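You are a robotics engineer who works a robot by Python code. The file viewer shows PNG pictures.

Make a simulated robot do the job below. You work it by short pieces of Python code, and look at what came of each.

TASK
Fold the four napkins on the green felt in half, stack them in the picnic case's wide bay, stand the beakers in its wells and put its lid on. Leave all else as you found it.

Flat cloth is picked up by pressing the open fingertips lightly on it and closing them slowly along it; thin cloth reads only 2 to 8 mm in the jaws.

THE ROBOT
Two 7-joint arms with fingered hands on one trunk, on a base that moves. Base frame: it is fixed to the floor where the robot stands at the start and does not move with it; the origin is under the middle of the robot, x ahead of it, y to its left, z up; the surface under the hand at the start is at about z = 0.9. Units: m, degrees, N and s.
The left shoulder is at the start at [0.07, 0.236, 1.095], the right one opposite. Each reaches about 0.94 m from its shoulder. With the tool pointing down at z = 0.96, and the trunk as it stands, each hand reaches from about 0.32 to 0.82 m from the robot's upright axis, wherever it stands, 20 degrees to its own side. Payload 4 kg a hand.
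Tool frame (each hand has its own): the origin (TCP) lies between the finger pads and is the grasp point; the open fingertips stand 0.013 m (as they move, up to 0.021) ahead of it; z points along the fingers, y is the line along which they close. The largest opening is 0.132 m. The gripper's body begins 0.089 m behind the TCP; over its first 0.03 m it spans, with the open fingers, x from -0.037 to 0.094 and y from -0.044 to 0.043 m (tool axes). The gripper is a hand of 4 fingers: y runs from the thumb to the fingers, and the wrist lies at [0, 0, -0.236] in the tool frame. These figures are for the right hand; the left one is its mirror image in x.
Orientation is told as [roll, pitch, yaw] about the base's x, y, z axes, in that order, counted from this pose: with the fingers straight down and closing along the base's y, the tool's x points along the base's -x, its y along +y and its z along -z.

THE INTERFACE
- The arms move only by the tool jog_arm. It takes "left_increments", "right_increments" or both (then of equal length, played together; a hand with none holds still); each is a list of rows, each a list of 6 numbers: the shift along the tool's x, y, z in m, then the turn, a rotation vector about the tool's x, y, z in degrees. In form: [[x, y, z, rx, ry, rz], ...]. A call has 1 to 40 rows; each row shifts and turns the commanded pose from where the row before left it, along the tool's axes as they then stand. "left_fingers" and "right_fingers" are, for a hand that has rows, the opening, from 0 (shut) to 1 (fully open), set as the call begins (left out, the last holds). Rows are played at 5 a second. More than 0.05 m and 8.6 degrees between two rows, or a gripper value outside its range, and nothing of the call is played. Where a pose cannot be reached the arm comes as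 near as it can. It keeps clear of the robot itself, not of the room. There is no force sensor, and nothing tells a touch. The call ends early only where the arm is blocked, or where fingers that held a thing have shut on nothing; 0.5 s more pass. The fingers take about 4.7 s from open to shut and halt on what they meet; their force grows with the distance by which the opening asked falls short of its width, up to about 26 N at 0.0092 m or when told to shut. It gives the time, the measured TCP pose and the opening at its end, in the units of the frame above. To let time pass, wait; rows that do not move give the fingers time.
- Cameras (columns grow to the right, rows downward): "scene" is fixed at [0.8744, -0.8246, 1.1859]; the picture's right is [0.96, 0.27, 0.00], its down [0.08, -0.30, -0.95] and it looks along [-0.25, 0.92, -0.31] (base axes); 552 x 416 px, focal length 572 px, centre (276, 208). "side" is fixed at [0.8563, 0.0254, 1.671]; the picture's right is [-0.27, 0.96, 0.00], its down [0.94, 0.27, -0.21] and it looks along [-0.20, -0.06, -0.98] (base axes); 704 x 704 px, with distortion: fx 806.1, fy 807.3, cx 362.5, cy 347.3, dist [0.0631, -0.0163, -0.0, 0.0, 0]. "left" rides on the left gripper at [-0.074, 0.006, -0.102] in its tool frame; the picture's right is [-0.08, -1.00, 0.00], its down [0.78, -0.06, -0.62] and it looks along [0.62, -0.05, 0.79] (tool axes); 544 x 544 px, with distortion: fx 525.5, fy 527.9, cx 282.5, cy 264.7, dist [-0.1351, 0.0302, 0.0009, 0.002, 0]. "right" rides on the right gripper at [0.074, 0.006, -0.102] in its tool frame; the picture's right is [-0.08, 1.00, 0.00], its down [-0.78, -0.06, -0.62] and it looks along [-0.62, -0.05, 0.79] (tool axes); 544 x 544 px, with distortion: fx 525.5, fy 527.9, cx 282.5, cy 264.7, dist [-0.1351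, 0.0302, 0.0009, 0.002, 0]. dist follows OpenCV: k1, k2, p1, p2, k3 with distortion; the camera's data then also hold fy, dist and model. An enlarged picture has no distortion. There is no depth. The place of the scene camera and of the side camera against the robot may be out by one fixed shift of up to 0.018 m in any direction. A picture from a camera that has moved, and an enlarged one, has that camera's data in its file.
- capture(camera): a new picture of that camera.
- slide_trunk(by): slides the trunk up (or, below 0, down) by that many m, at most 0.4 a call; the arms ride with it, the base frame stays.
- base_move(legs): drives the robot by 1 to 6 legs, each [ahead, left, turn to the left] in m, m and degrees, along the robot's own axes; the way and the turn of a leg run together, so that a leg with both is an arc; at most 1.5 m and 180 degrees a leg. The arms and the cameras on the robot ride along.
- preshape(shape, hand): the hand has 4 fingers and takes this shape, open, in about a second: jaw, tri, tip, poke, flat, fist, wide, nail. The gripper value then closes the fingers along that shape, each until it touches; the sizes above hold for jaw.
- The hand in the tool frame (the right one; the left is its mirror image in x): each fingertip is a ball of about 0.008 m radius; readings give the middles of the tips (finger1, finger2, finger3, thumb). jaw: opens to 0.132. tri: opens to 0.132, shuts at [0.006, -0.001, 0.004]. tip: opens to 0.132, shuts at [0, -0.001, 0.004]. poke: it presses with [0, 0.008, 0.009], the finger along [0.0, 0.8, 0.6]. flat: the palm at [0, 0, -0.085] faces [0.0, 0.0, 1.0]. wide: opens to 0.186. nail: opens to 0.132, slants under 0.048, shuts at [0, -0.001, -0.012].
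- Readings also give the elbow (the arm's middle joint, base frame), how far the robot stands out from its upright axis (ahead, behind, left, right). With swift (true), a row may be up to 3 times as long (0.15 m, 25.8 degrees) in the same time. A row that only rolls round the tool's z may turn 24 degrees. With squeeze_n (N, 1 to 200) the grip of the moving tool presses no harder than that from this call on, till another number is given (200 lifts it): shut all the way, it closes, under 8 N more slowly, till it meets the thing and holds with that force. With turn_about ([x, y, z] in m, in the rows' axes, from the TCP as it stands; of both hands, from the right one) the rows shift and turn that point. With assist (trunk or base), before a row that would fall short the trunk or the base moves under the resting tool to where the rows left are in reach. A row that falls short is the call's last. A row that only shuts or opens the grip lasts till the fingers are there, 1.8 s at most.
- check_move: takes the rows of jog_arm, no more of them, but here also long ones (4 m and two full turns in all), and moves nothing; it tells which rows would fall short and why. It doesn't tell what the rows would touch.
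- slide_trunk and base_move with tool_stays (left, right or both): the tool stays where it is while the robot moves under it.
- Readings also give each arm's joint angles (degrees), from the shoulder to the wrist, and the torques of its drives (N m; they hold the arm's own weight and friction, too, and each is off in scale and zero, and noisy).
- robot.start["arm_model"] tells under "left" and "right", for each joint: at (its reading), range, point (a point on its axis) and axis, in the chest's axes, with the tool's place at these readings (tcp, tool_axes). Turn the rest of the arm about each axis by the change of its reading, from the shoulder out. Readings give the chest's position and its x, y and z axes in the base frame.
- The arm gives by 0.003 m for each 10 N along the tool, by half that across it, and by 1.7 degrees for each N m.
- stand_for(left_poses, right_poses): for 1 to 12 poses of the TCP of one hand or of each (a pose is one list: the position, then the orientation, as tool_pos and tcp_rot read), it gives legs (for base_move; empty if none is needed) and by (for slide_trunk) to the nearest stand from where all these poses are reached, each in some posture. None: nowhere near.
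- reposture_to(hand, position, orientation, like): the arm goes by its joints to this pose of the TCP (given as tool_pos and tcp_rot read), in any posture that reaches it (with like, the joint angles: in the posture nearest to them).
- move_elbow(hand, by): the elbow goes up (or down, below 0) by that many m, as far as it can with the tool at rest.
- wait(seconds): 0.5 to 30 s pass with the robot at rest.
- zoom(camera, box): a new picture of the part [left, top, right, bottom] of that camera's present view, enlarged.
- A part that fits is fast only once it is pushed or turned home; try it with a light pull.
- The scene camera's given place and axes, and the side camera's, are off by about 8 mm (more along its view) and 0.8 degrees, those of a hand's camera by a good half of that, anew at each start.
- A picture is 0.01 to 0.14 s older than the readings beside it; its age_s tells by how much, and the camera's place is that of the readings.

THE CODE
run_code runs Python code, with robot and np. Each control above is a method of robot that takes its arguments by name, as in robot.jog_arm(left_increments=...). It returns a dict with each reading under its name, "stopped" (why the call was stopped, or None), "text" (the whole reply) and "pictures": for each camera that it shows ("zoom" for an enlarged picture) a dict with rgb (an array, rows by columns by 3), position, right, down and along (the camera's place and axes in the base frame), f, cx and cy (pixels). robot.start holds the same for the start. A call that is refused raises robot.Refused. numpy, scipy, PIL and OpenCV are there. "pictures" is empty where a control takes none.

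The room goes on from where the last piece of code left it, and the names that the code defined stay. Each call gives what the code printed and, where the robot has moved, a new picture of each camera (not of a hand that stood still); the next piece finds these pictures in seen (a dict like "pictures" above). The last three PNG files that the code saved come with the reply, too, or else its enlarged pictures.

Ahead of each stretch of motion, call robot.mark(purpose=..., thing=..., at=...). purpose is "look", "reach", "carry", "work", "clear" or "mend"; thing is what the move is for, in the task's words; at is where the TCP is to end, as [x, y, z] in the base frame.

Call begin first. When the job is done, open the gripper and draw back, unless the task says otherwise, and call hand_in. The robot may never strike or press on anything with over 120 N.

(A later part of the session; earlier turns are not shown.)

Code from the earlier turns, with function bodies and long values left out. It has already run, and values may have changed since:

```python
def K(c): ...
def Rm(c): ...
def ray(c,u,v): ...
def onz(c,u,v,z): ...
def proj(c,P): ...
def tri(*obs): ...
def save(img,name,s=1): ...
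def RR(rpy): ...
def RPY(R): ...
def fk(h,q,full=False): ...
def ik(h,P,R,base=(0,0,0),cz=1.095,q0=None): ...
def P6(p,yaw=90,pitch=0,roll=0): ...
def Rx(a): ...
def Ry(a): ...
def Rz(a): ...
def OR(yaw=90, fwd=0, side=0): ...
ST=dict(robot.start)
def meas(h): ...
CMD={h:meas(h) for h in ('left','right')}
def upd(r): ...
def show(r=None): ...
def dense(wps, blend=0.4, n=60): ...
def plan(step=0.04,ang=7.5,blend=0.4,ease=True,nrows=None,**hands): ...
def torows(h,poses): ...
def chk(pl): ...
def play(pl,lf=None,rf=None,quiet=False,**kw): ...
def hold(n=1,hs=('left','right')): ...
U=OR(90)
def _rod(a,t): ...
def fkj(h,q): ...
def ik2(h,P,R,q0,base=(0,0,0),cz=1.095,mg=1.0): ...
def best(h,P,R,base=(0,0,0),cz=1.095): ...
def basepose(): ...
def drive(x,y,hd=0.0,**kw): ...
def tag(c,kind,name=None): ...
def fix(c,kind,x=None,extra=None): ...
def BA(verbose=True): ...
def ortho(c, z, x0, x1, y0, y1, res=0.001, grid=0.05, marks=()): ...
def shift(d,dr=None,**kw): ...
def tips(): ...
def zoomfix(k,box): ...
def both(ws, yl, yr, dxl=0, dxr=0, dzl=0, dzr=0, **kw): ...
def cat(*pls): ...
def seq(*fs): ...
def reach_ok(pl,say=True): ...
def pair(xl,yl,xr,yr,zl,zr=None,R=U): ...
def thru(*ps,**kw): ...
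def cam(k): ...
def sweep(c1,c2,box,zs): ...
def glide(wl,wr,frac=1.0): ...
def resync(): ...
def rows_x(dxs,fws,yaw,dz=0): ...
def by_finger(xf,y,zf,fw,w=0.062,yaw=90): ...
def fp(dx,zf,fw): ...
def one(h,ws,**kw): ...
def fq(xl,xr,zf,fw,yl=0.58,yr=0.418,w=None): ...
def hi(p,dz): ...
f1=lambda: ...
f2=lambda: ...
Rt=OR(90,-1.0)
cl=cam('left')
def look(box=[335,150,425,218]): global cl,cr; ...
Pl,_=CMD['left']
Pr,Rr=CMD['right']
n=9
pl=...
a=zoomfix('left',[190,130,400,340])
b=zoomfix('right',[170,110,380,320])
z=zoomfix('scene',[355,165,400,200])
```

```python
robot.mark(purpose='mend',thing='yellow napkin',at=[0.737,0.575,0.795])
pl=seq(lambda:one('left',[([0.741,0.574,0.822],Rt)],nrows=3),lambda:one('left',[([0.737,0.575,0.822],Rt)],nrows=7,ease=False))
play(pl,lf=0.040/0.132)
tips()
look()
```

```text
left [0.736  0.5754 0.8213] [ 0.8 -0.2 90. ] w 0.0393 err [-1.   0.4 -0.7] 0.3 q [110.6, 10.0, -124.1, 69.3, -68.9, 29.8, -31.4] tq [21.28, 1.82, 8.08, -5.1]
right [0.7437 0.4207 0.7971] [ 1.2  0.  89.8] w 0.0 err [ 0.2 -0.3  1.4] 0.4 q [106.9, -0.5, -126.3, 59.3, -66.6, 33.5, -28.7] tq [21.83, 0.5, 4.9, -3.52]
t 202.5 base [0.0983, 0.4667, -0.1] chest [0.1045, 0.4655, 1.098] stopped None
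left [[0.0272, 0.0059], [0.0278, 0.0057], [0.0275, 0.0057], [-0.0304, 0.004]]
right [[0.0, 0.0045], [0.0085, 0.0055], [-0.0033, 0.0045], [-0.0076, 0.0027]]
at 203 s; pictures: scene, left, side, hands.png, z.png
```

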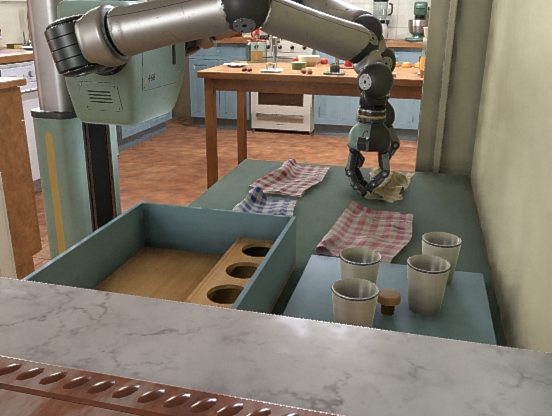

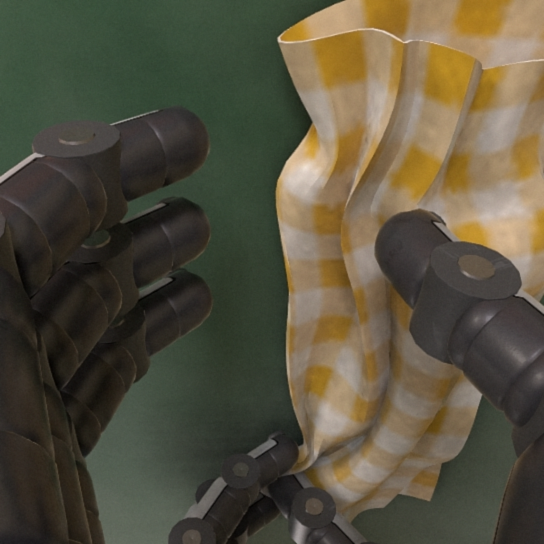

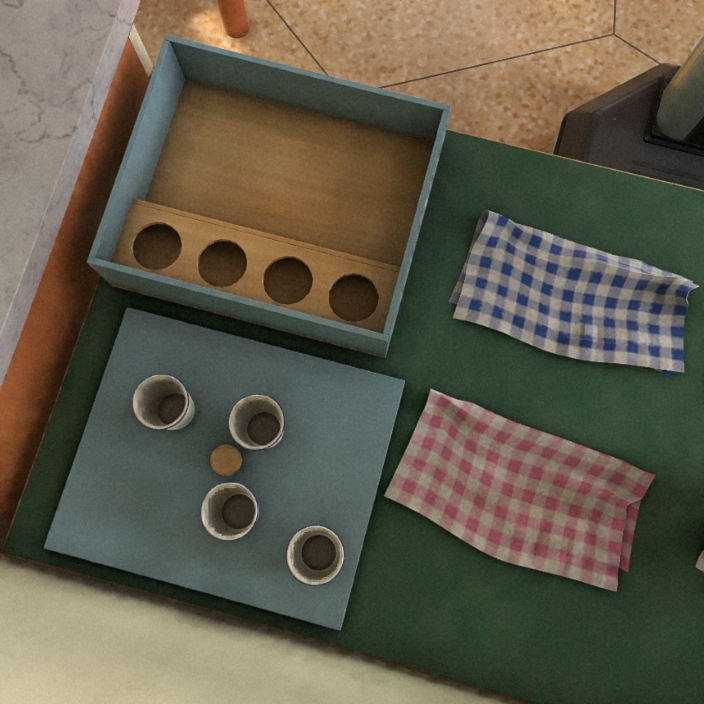

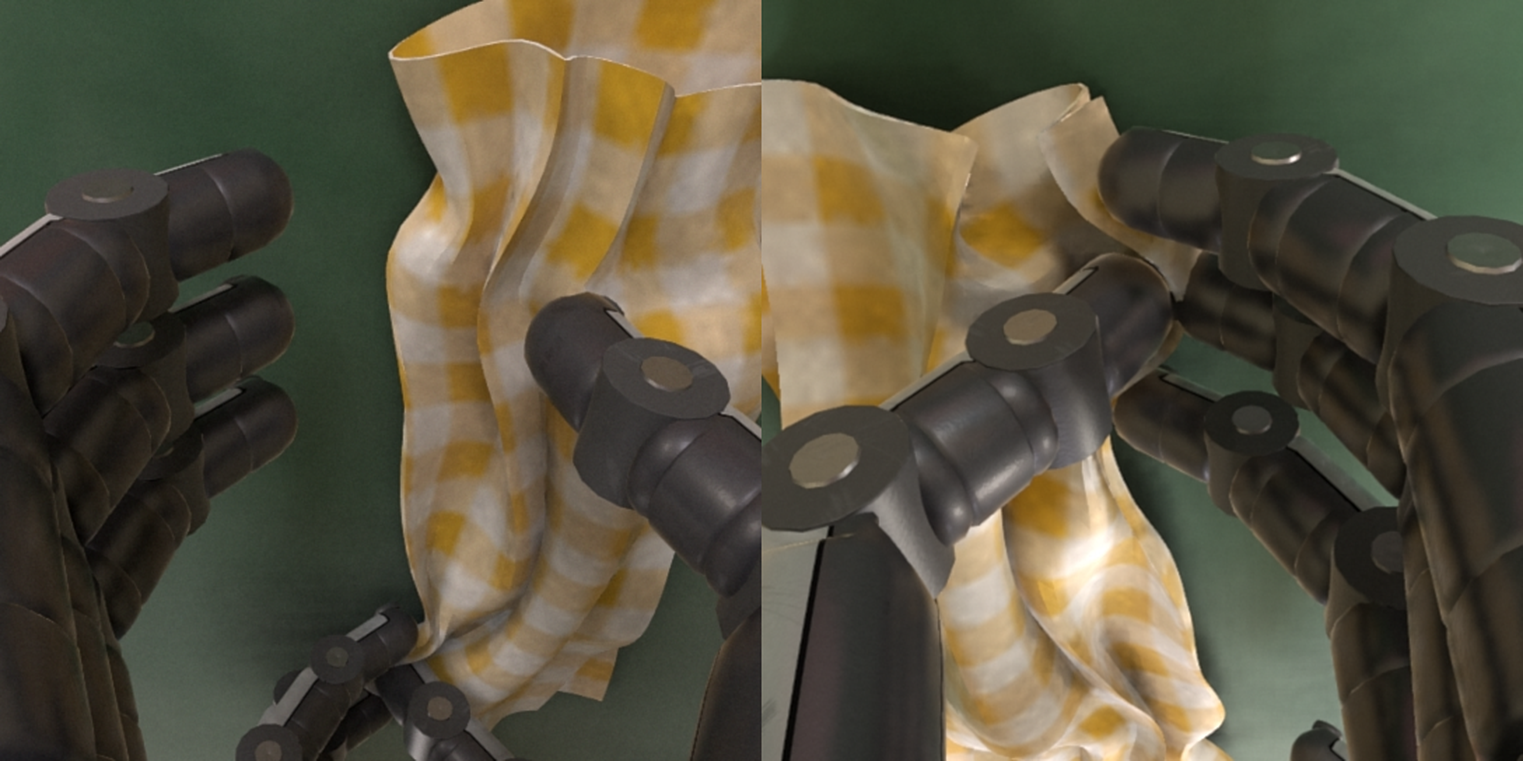

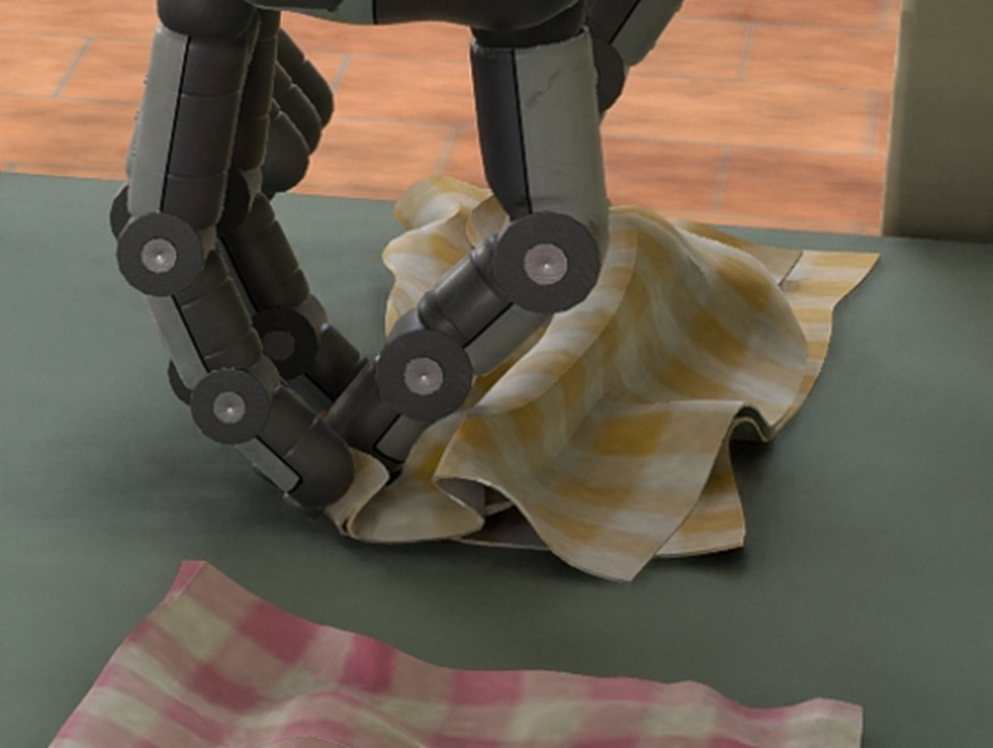

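```python
a=ortho(cl,0.80,0.70,0.82,0.50,0.66,res=0.0002,grid=0.01)
save(a,'o.png',1.3)
```

```text
at 203 s; pictures: o.png
```

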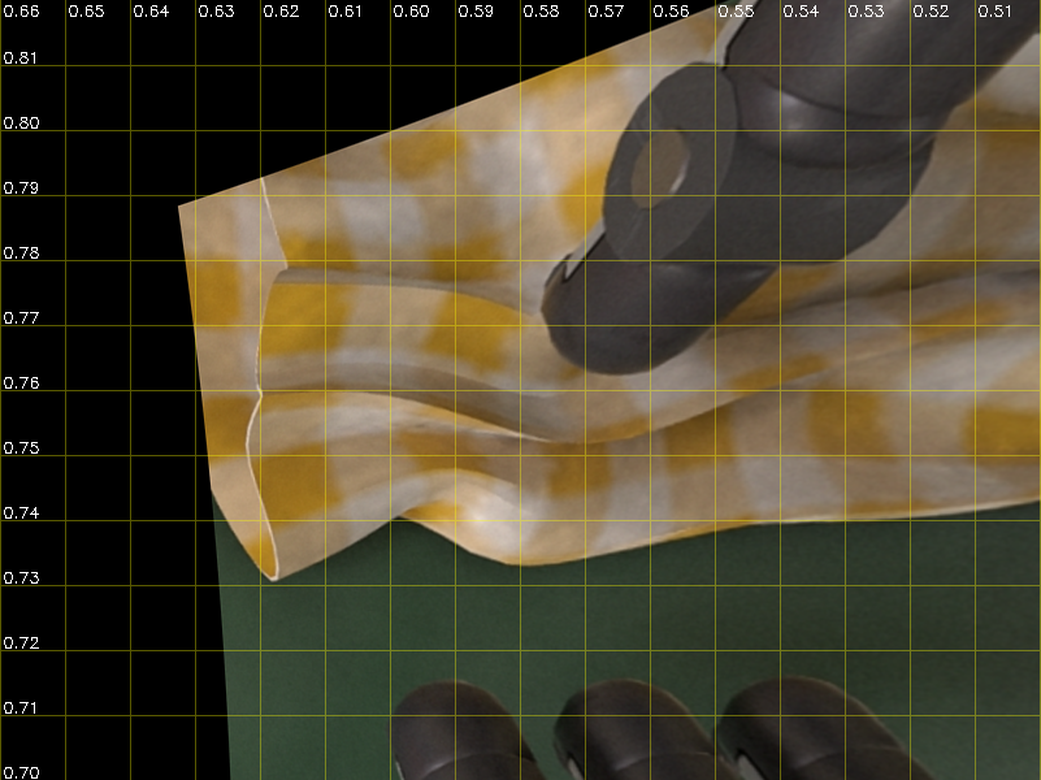

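```python
R0=OR(90,0)
pl=one('left',[([0.7435,0.575,0.7935],R0)],nrows=5)
play(pl,lf=0.025/0.132)
Pl,_=CMD['left']
pl={'left':[(Pl+np.array([-min(0.011,0.0028*(i+1)),0,0.0002*min(i,5)]),R0) for i in range(8)]}
try:
    play(pl,lf=0,squeeze_n=10)
except RuntimeError as e:
    print(e); resync()
tips()
look()
a=zoomfix('left',[170,110,420,360]);save(a['rgb'],'zz.png',1.5)
```

```text
left [0.7426 0.5752 0.7951] [-0.2  0.  90.1] w 0.0244 err [-0.9  0.2  1.6] 0.2 q [108.3, 9.6, -125.8, 68.6, -65.3, 28.0, -30.4] tq [20.11, 1.6, 6.93, -4.67]
right [0.7435 0.4206 0.7971] [ 1.2 -0.1 89.8] w 0.0 err [ 0.  -0.4  1.4] 0.4 q [106.7, -0.5, -126.3, 59.2, -66.5, 33.5, -28.7] tq [21.51, 0.16, 4.63, -3.89]
t 204.0 base [0.0983, 0.4667, -0.1] chest [0.104, 0.4654, 1.0987] stopped None
left [0.7317 0.5748 0.7953] [-0.3  0.  90. ] w 0.0017 err [-0.8 -0.2  0.8] 0.3 q [108.8, 11.2, -124.7, 72.4, -65.4, 26.3, -28.7] tq [19.76, 1.79, 6.44, -4.25]
right [0.7434 0.4207 0.7971] [ 1.2 -0.1 89.9] w 0.0 err [-0.1 -0.3  1.4] 0.3 q [106.8, -0.6, -126.3, 59.2, -66.5, 33.6, -28.8] tq [21.61, 0.75, 5.15, -3.56]
t 205.9 base [0.0983, 0.4667, -0.1] chest [0.104, 0.4653, 1.0986] stopped None
left [[-0.0003, 0.0039], [0.0043, 0.0048], [0.0003, 0.0043], [-0.0152, 0.0024]]
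right [[0.0, 0.0045], [0.0085, 0.0055], [-0.0033, 0.0045], [-0.0076, 0.0027]]
at 206 s; pictures: scene, left, side, hands.png, z.png, zz.png
```

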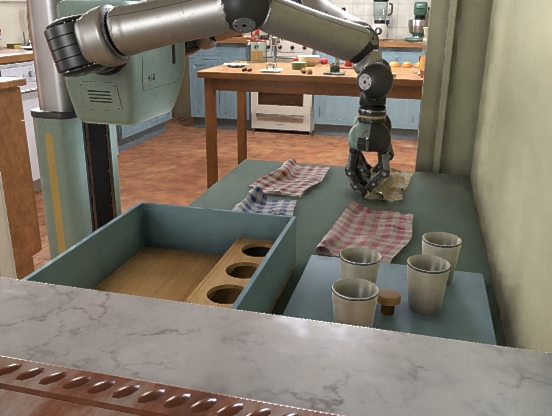

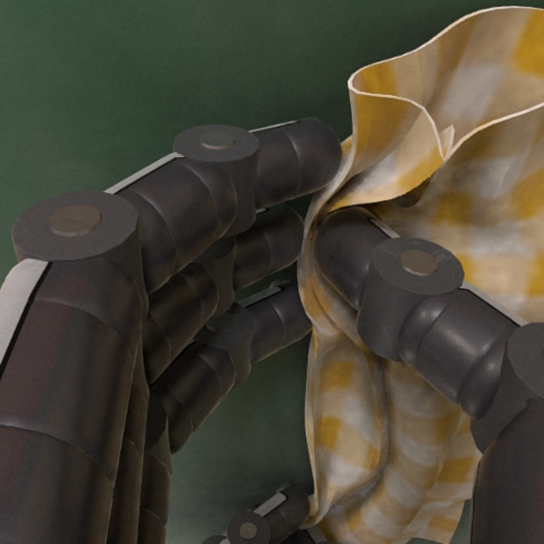

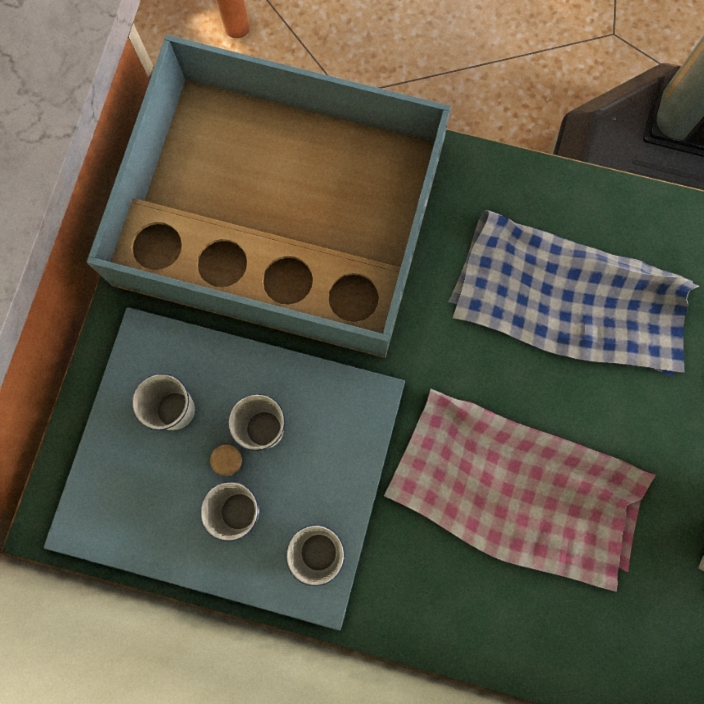

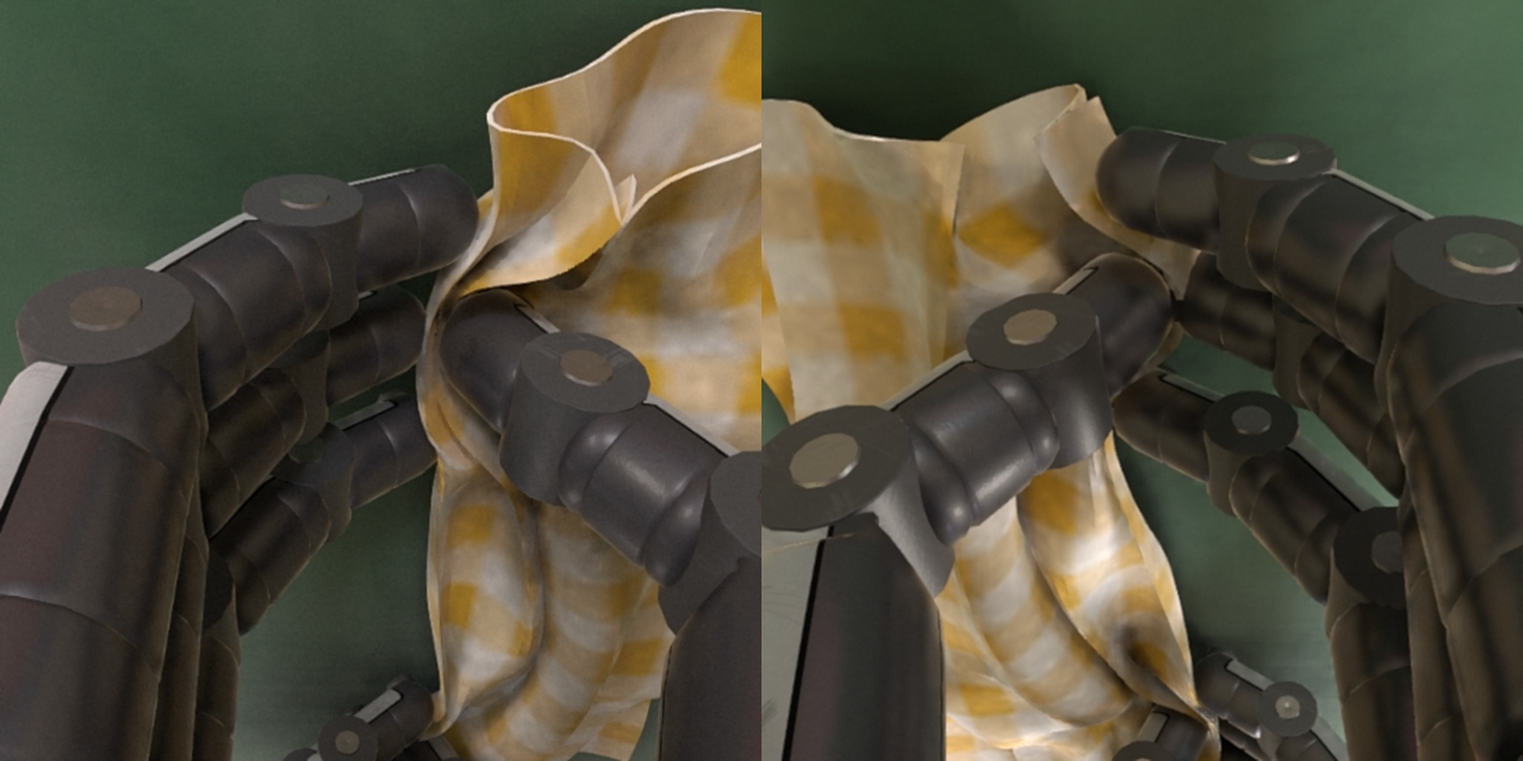

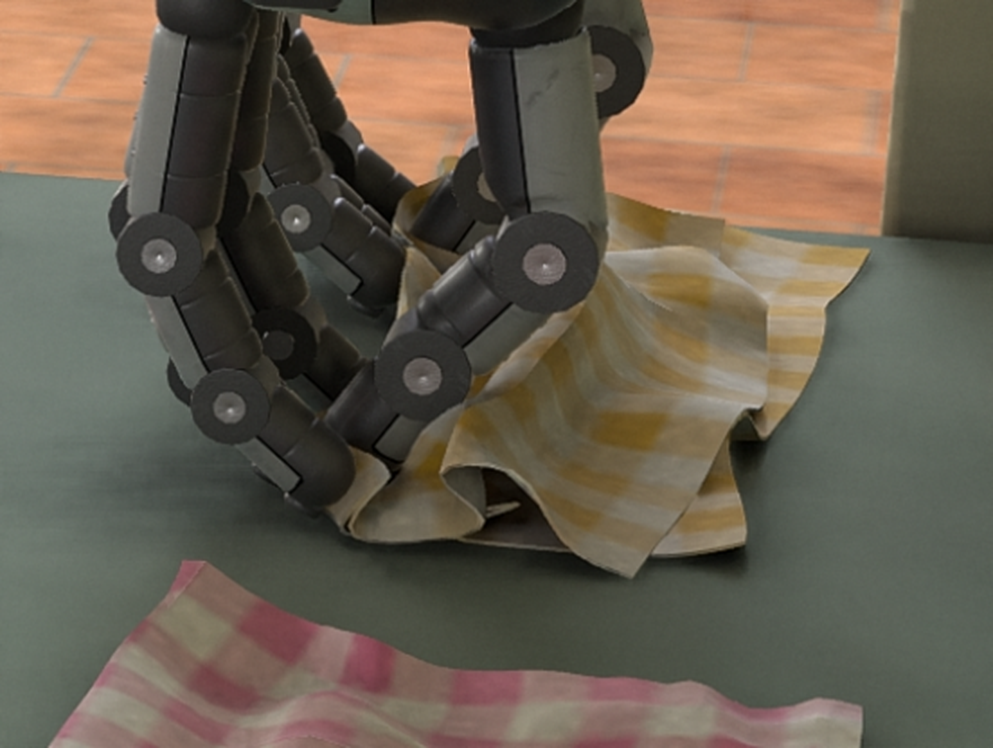

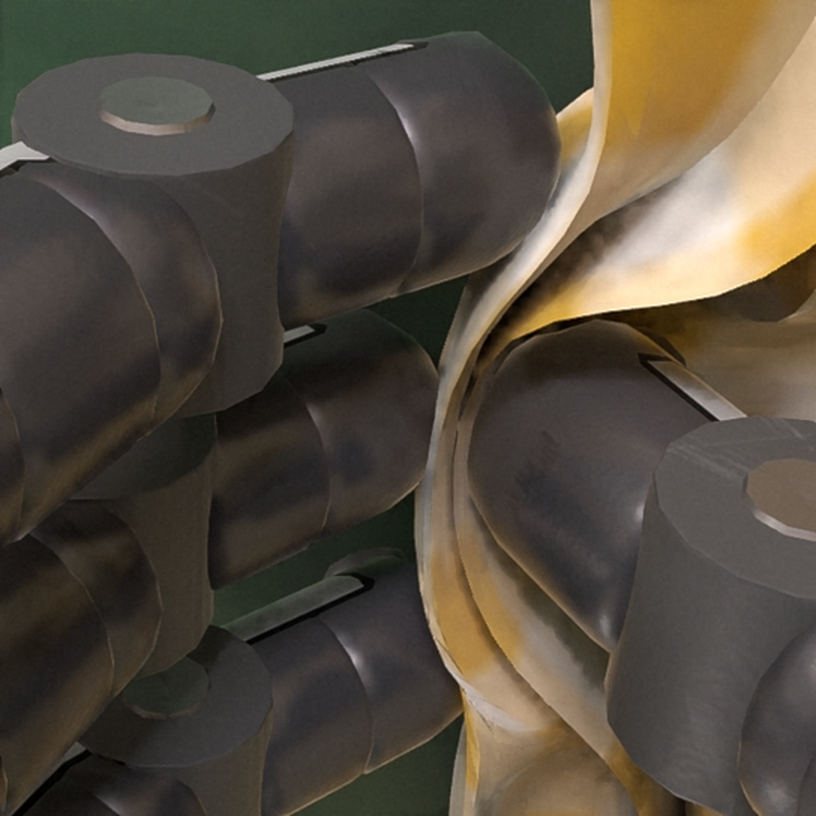

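```python
robot.mark(purpose='carry',thing='yellow napkin',at=[0.737,0.578,0.93])
pl=thru(pair(0.734,0.576,0.742,0.4205,0.84,0.84,U),nrows=4)
play(pl,lf=0,rf=0)
tips()
look([330,125,430,218])
```

```text
left [0.7329 0.5759 0.8393] [-0.2  0.  90. ] w 0.0003 err [-1.1 -0.1 -0.7] 0.2 q [113.0, 11.4, -123.6, 72.4, -68.9, 29.6, -30.0] tq [20.94, 1.92, 7.67, -5.12]
right [0.7419 0.4197 0.8401] [-0.2  0.  90. ] w 0.0 err [-0.1 -0.8  0.1] 0.2 q [111.4, 1.2, -124.2, 62.8, -68.9, 33.7, -28.4] tq [23.42, 0.87, 5.44, -4.34]
t 207.6 base [0.0983, 0.4667, -0.1] chest [0.1051, 0.4657, 1.0984] stopped None
left [[-0.0012, 0.0042], [0.0038, 0.006], [-0.001, 0.0047], [-0.0139, 0.0018]]
right [[-0.0018, 0.0027], [0.0085, 0.0055], [-0.004, 0.0033], [-0.0076, 0.0027]]
at 208 s; pictures: scene, right, left, side, hands.png, z.png
```

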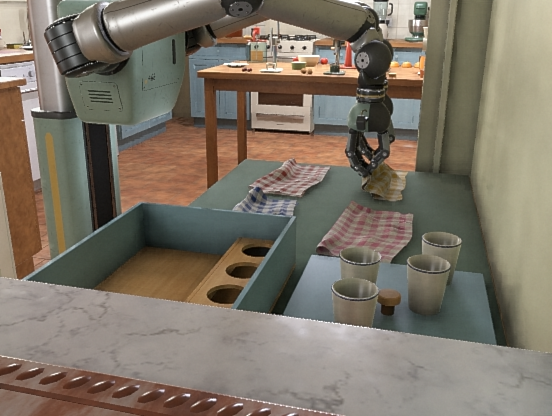

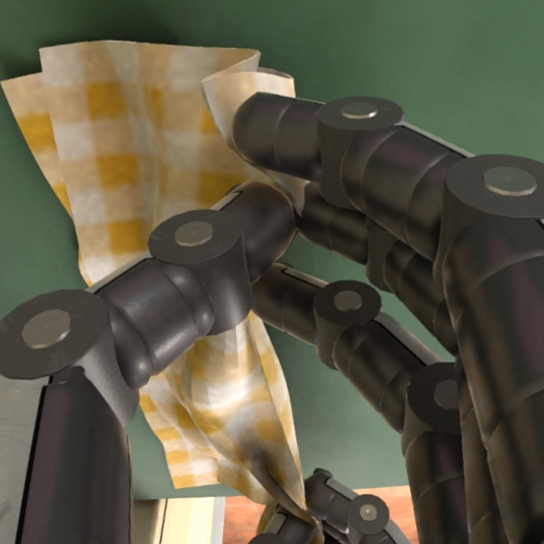

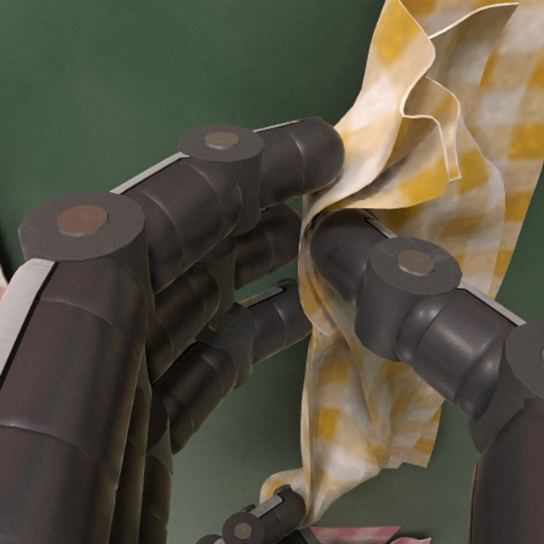

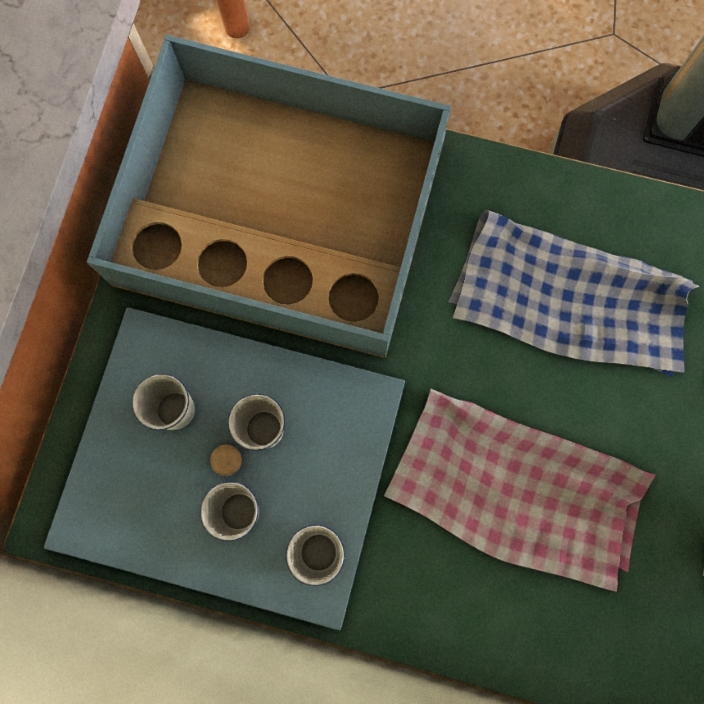

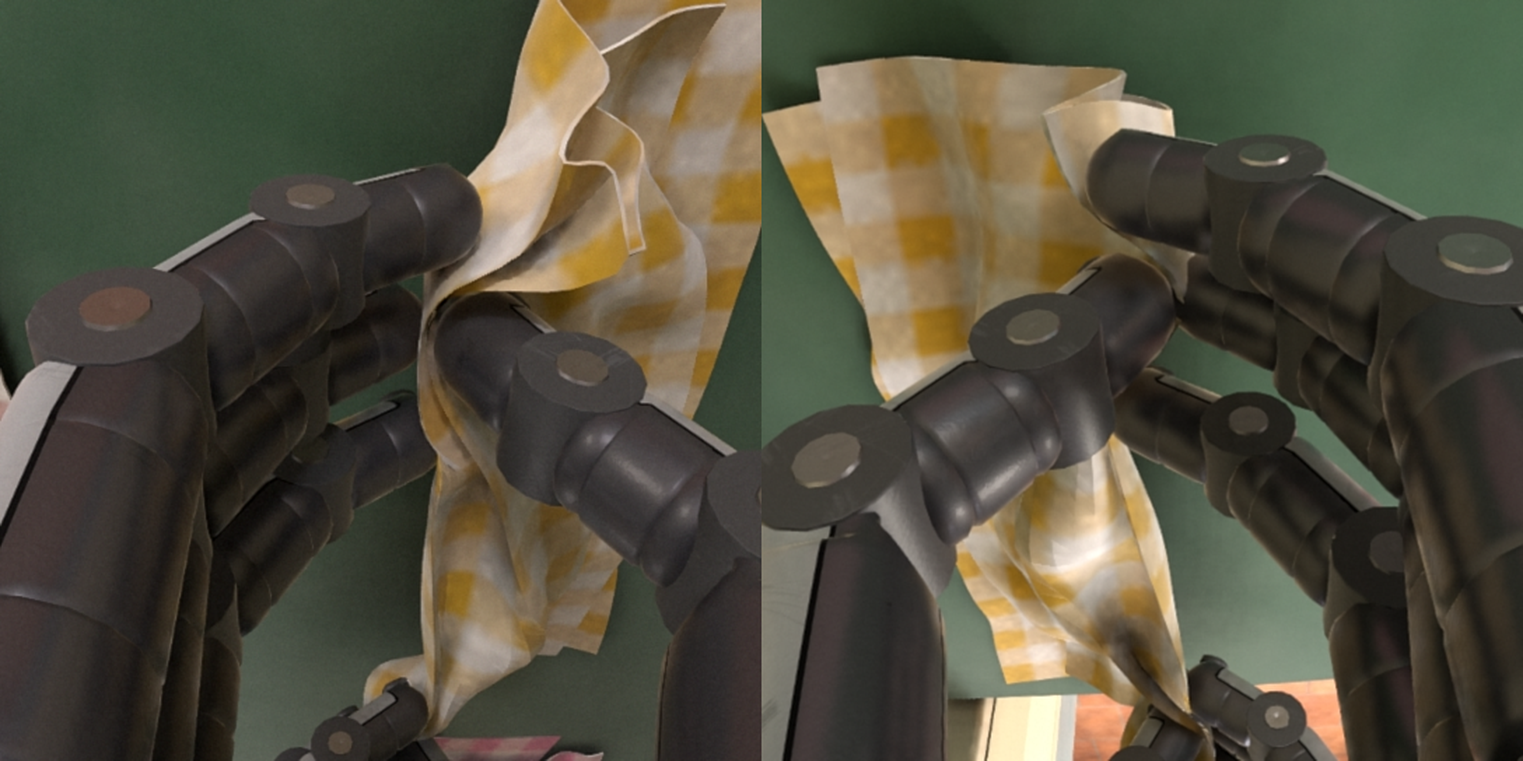

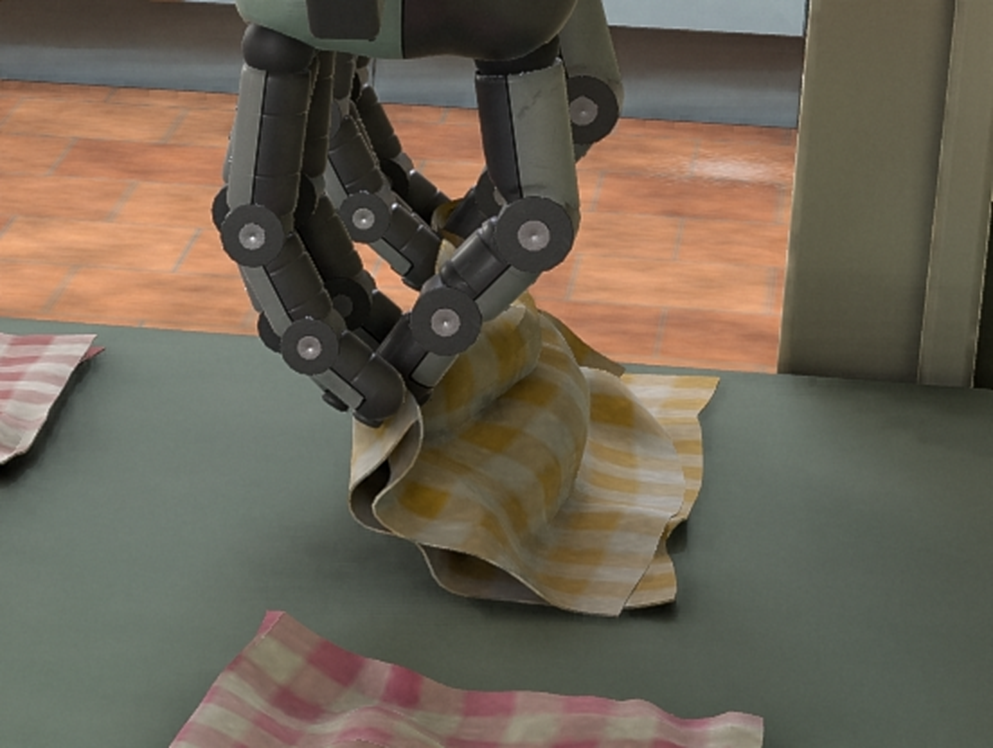

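```python
pl=thru(pair(0.73,0.579,0.73,0.415,0.90,0.90,U),pair(0.70,0.580,0.70,0.414,0.955,0.955,U),step=0.03)
play(pl)
tips()
look([310,95,430,215])
```

```text
left [0.6991 0.579  0.9548] [-0.3  0.1 89.7] w 0.0003 err [-0.9 -1.  -0.2] 0.4 q [127.5, 13.2, -123.7, 79.6, -73.5, 39.5, -29.0] tq [19.55, 3.18, 5.31, -6.7]
right [0.7002 0.415  0.9559] [-0.3 -0.3 90.2] w 0.0 err [0.2 1.  0.9] 0.5 q [126.3, 4.9, -122.6, 73.8, -72.7, 42.2, -25.2] tq [20.87, 3.05, 3.55, -4.94]
t 209.3 base [0.0983, 0.4667, -0.1] chest [0.1045, 0.4654, 1.0975] stopped None
left [[-0.0012, 0.0042], [0.0038, 0.006], [-0.0003, 0.0043], [-0.0139, 0.0018]]
right [[-0.0018, 0.0027], [0.0085, 0.0055], [-0.0034, 0.0032], [-0.0076, 0.0027]]
at 210 s; pictures: scene, right, left, side, hands.png, z.png
```

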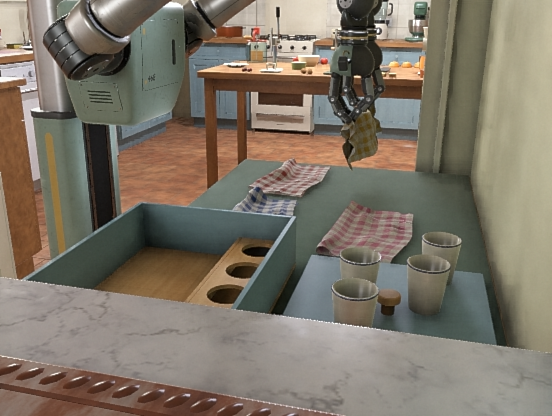

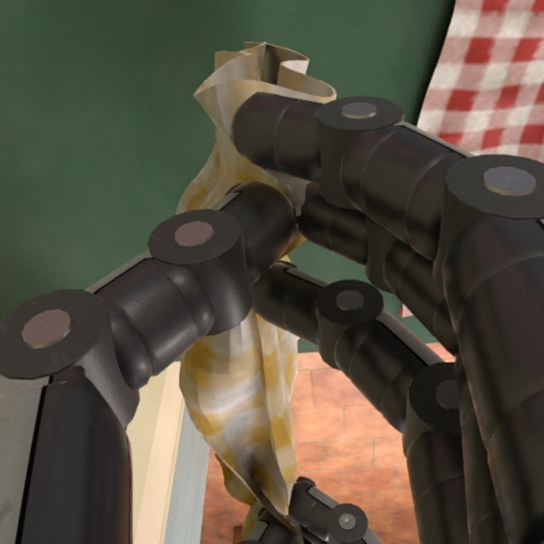

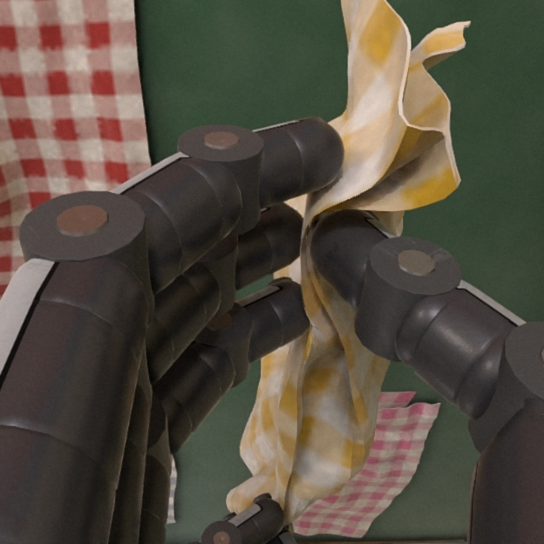

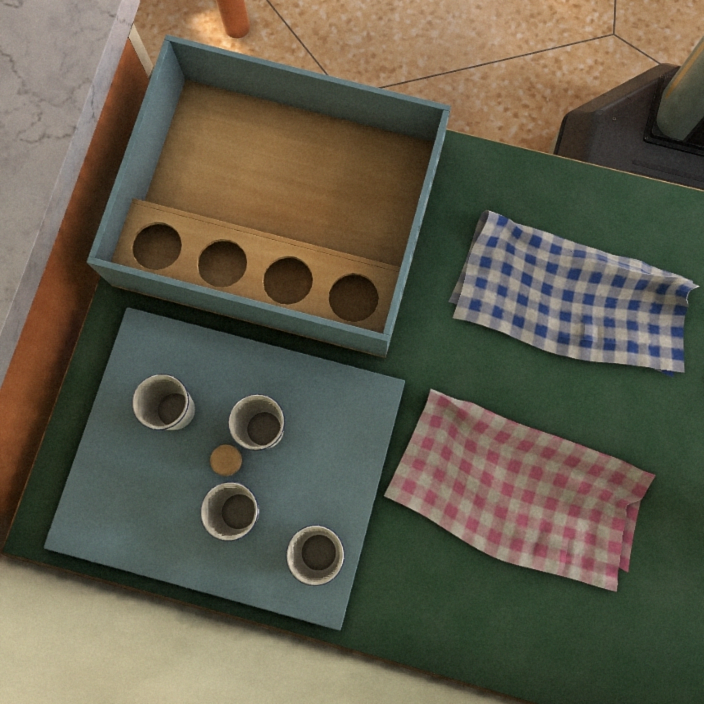

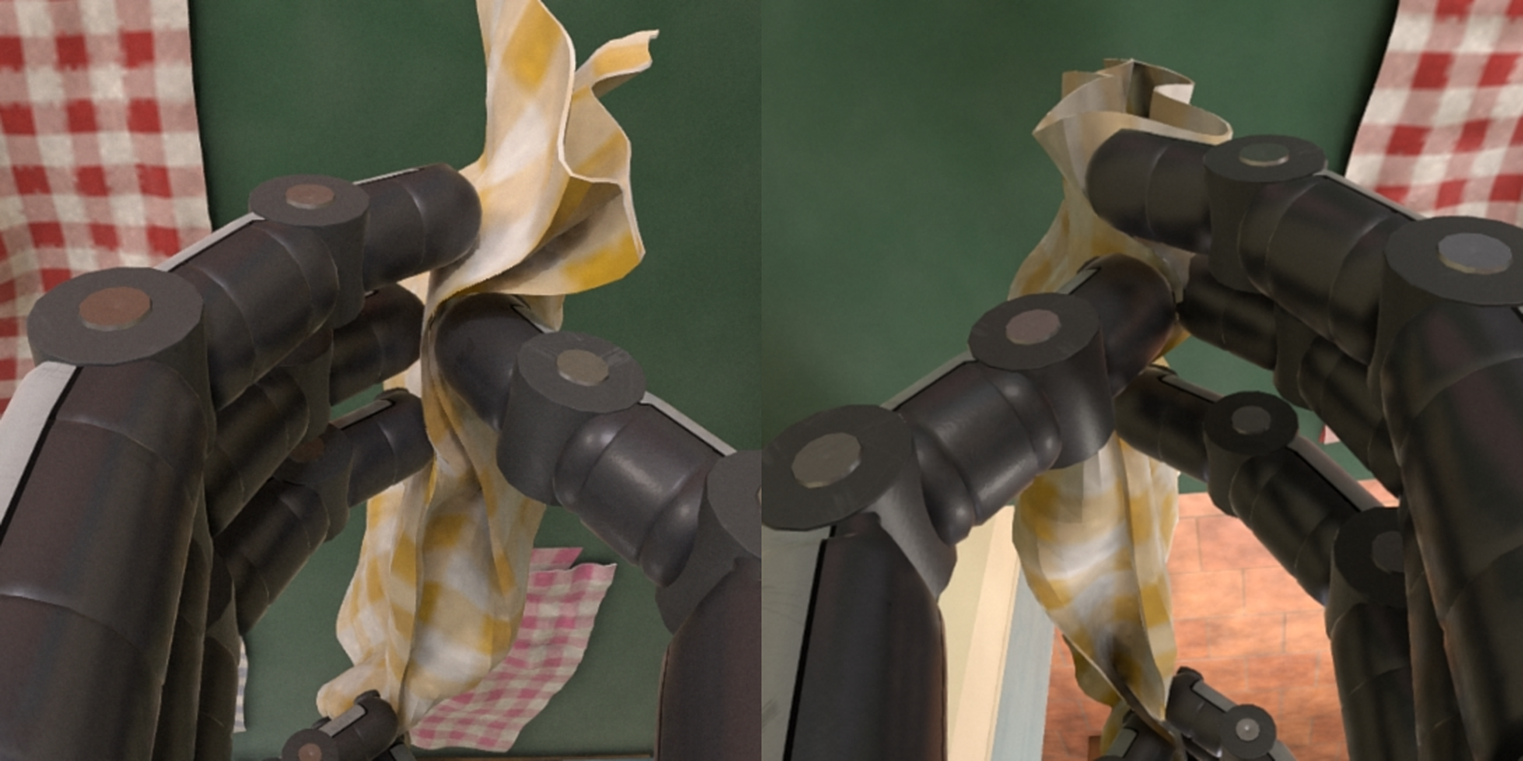

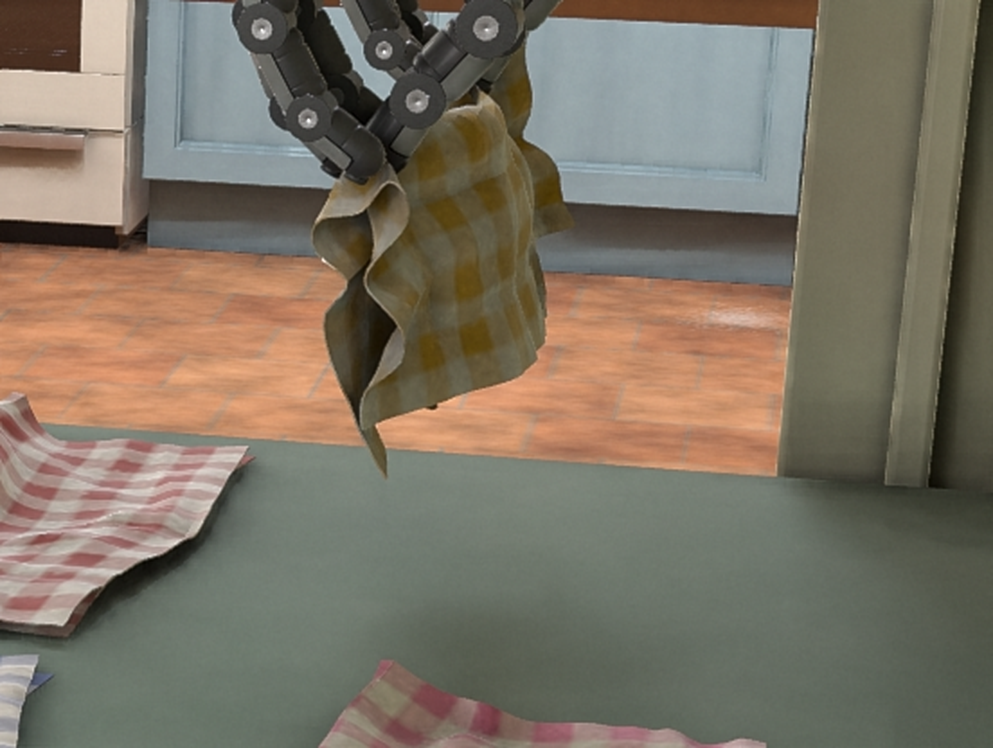

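```python
z=zoomfix('scene',[310,95,430,215]); sc=z['rgb'].shape; print(sc)
s=sc[1]/997
print('L top corner',tri((z,572*s,225*s),(cl,468,22)))
def ony(c,u,v,y):
    o,d=c['position'],ray(c,u,v); d=d[1] if isinstance(d,tuple) else d
    return o+d*(y-o[1])/d[1]
for nm,(u,v,y) in dict(Rnear=(387,477,0.39),Rfar=(362,430,0.39),dot=(432,408,0.62),dot2=(432,408,0.45),edge=(535,362,0.52),edge2=(545,310,0.57)).items():
    print(nm,ony(z,u*s,v*s,y))
z2=zoomfix('scene',[335,105,395,175]);save(z2['rgb'],'z.png',1.8)
cs=cam('side');save(cs['rgb'],'side.png',1.3)
```

```text
(416, 552, 3)
L top corner (array([0.7499, 0.6202, 0.8902]), [0.0019, 0.0019])
Rnear [0.7105 0.39   0.8435]
Rfar [0.7009 0.39   0.8596]
dot [0.6968 0.62   0.8103]
dot2 [0.7174 0.45   0.8539]
edge [0.7465 0.52   0.8568]
edge2 [0.7444 0.57   0.8657]
at 210 s; pictures: z.png, side.png
```

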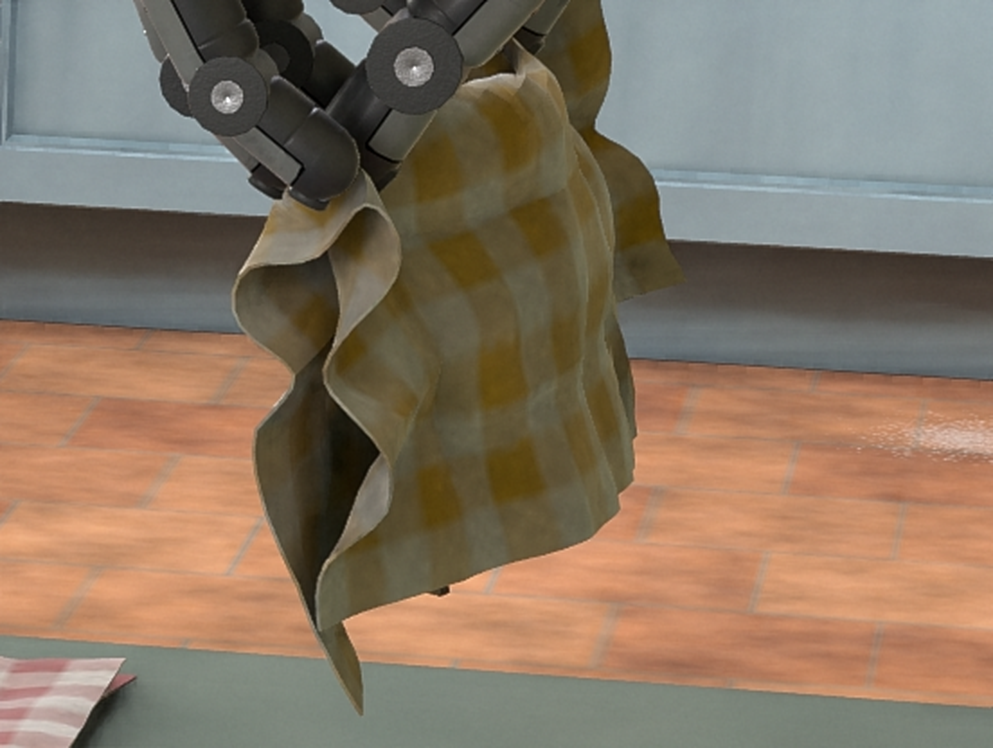

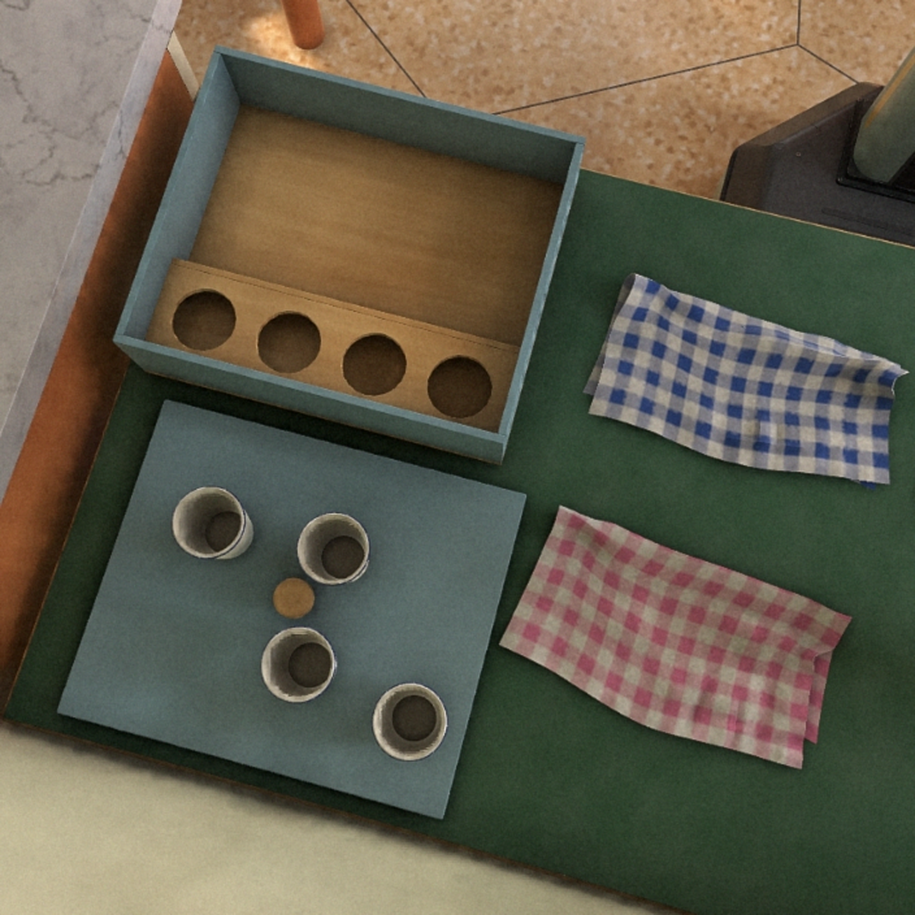

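```python
def chk(base,poses,cz=1.097):
    out=[]
    for h,P,R in poses:
        q,e=best(h,np.array(P,float),R,base=base,cz=cz); out.append((h[0],np.round(q).astype(int).tolist(),round(e*1000,1)))
    return out
bay=[(h,[x,y,z],OR(90,fw)) for h,y in(('left',-0.080),('right',-0.248)) for x,z,fw in((0.47,1.02,0),(0.44,0.90,0),(0.53,0.82,-25),(0.57,0.86,-25))]
for b in [(0.09,0.02,0),(0.06,0.02,0),(0.06,-0.04,0),(0.05,-0.10,0)]:
    print(b)
    for o in chk(b,bay): print('  ',o)
print([ (j['range']) for j in robot.start['arm_model']['left']['joints']] if 'joints' in robot.start['arm_model']['left'] else robot.start['arm_model']['left'])
```

```text
(0.09, 0.02, 0)
   ('l', [144, -3, -105, 100, -60, 50, 19], np.float64(0.0))
   ('l', [132, -5, -106, 111, -55, 32, 30], np.float64(0.0))
   ('l', [115, -14, -127, 75, -52, 59, 3], np.float64(0.0))
   ('l', [119, -18, -135, 65, -48, 71, 0], np.float64(0.0))
   ('r', [163, 48, -132, 129, -78, 45, -22], np.float64(0.0))
   ('r', [151, 55, -136, 143, -70, 26, -11], np.float64(0.0))
   ('r', [125, 30, -144, 102, -65, 45, -33], np.float64(0.0))
   ('r', [127, 24, -146, 91, -69, 53, -41], np.float64(0.0))
(0.06, 0.02, 0)
   ('l', [144, -4, -109, 95, -60, 51, 14], np.float64(0.0))
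   ('l', [132, -5, -109, 107, -55, 33, 25], np.float64(0.0))
   ('l', [114, -17, -132, 66, -53, 64, -3], np.float64(0.0))
   ('l', [118, -21, -143, 59, -37, 78, 5], np.float64(0.0))
   ('r', [160, 44, -135, 123, -76, 44, -25], np.float64(0.0))
   ('r', [149, 51, -137, 137, -68, 26, -15], np.float64(0.0))
   ('r', [123, 26, -145, 94, -66, 48, -37], np.float64(0.0))
   ('r', [123, 20, -146, 82, -74, 56, -48], np.float64(0.0))
(0.06, -0.04, 0)
   ('l', [144, 5, -110, 104, -60, 49, 13], np.float64(0.0))
   ('l', [133, 4, -111, 116, -55, 31, 24], np.float64(0.0))
   ('l', [117, -8, -133, 77, -50, 60, -2], np.float64(0.0))
   ('l', [120, -13, -141, 68, -46, 72, -5], np.float64(0.0))
   ('r', [156, 38, -128, 124, -70, 45, -14], np.float64(0.0))
   ('r', [145, 42, -131, 137, -62, 26, -3], np.float64(0.0))
   ('r', [122, 21, -141, 95, -63, 49, -29], np.float64(0.0))
   ('r', [123, 15, -144, 83, -68, 58, -38], np.float64(0.0))
(0.05, -0.1, 0)
   ('l', [146, 13, -114, 110, -61, 48, 8], np.float64(0.0))
   ('l', [134, 13, -115, 122, -55, 29, 19], np.float64(0.0))
   ('l', [118, -1, -135, 82, -51, 58, -8], np.float64(0.0))
   ('l', [121, -7, -142, 72, -51, 70, -13], np.float64(0.0))
   ('r', [152, 30, -123, 120, -66, 46, -6], np.float64(0.0))
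   ('r', [140, 32, -125, 133, -58, 27, 6], np.float64(0.0))
   ('r', [120, 14, -139, 91, -58, 53, -22], np.float64(0.0))
   ('r', [121, 8, -141, 79, -67, 61, -33], np.float64(0.0))
{'at': [143.14, 15.29, -130.22, 85.23, -74.53, 52.38, -121.45], 'range': [[-66.0, 170.0], [-23.0, 147.0], [-147.0, 147.0], [2.0, 144.0], [-84.0, 84.0], [-115.0, 115.0], [-172.0, 172.0]], 'point': [[0.0661, 0.1631, 0.0004], [0.0661, 0.2364, 0.0003], [0.1261, 0.2639, 0.081], [0.2861, 0.3051, 0.2621], [0.4941, 0.1157, 0.2425], [0.5471, 0.1479, 0.1943], [0.547, 0.1475, 0.1393]], 'axis': [[0.0, -1.0, 0.0008], [-0.8022, 0.0005, 0.597], [-0.5759, -0.2643, -0.7737], [0.5109, 0.6225, -0.5929], [-0.5208, -0.3246, -0.7895], [-0.5228, 0.8524, -0.0055], [0.0006, 0.0069, 1.0]], 'slides': [False, False, False, False, False, False, False], 'tcp': [0.5469, 0.1463, -0.042], 'tool_axes': [[-1.0, -0.0013, 0.0006], [-0.0013, 1.0, -0.0069], [-0.0006, -0.0069, -1.0]]}
at 210 s; pictures: none, as the robot has not moved
```

```python
robot.mark(purpose='carry',thing='yellow napkin',at=[0.53,-0.082,0.82])
pl=thru(pair(0.65,0.555,0.65,0.389,1.0,1.0,U),pair(0.50,0.385,0.50,0.219,1.02,1.02,U),step=0.04)
if reach_ok(pl):
    play(pl)
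    r=drive(0.085,0.0,0.0)
tips()
cs=cam('side');save(cs['rgb'],'side.png',1.4)
look([60,90,330,300])
```

```text
left [0.4989 0.3835 1.0193] [-0.1 -0.1 90. ] w 0.0003 err [-1.1 -1.5 -0.7] 0.1 q [138.2, 0.5, -100.8, 98.6, -70.8, 45.7, 11.4] tq [12.45, 8.65, 6.71, -6.0]
right [0.4998 0.2185 1.0192] [-0.3 -0.3 90.2] w 0.0 err [-0.2 -0.5 -0.8] 0.5 q [156.4, 45.4, -126.3, 125.4, -78.5, 43.4, -20.1] tq [10.42, -7.42, 5.48, -4.8]
t 212.3 base [0.0983, 0.4667, -0.1] chest [0.1031, 0.4634, 1.098] stopped None
left [ 0.4873 -0.0838  1.0194] [ 0.  -0.1 90.1] w 0.0003 err [-0.7 -0.4  1. ] 0.0 q [138.2, 0.5, -100.8, 98.6, -70.8, 45.8, 11.4] tq [12.84, 9.32, 6.51, -5.75]
right [ 0.4884 -0.2491  1.0192] [-0.2 -0.2 90.3] w 0.0 err [-0.2 -0.3  0.6] 0.0 q [156.4, 45.4, -126.4, 125.4, -78.6, 43.5, -20.3] tq [10.97, -7.99, 5.64, -4.69]
t 215.9 base [0.0913, -0.0032, 0.3] chest [0.0915, -0.0047, 1.0981] stopped None
left [[-0.0012, 0.0042], [0.0038, 0.006], [-0.0003, 0.0043], [-0.0139, 0.0018]]
right [[-0.0018, 0.0027], [0.0085, 0.0055], [-0.0034, 0.0032], [-0.0076, 0.0027]]
at 217 s; pictures: scene, right, left, side, side.png, hands.png, z.png
```

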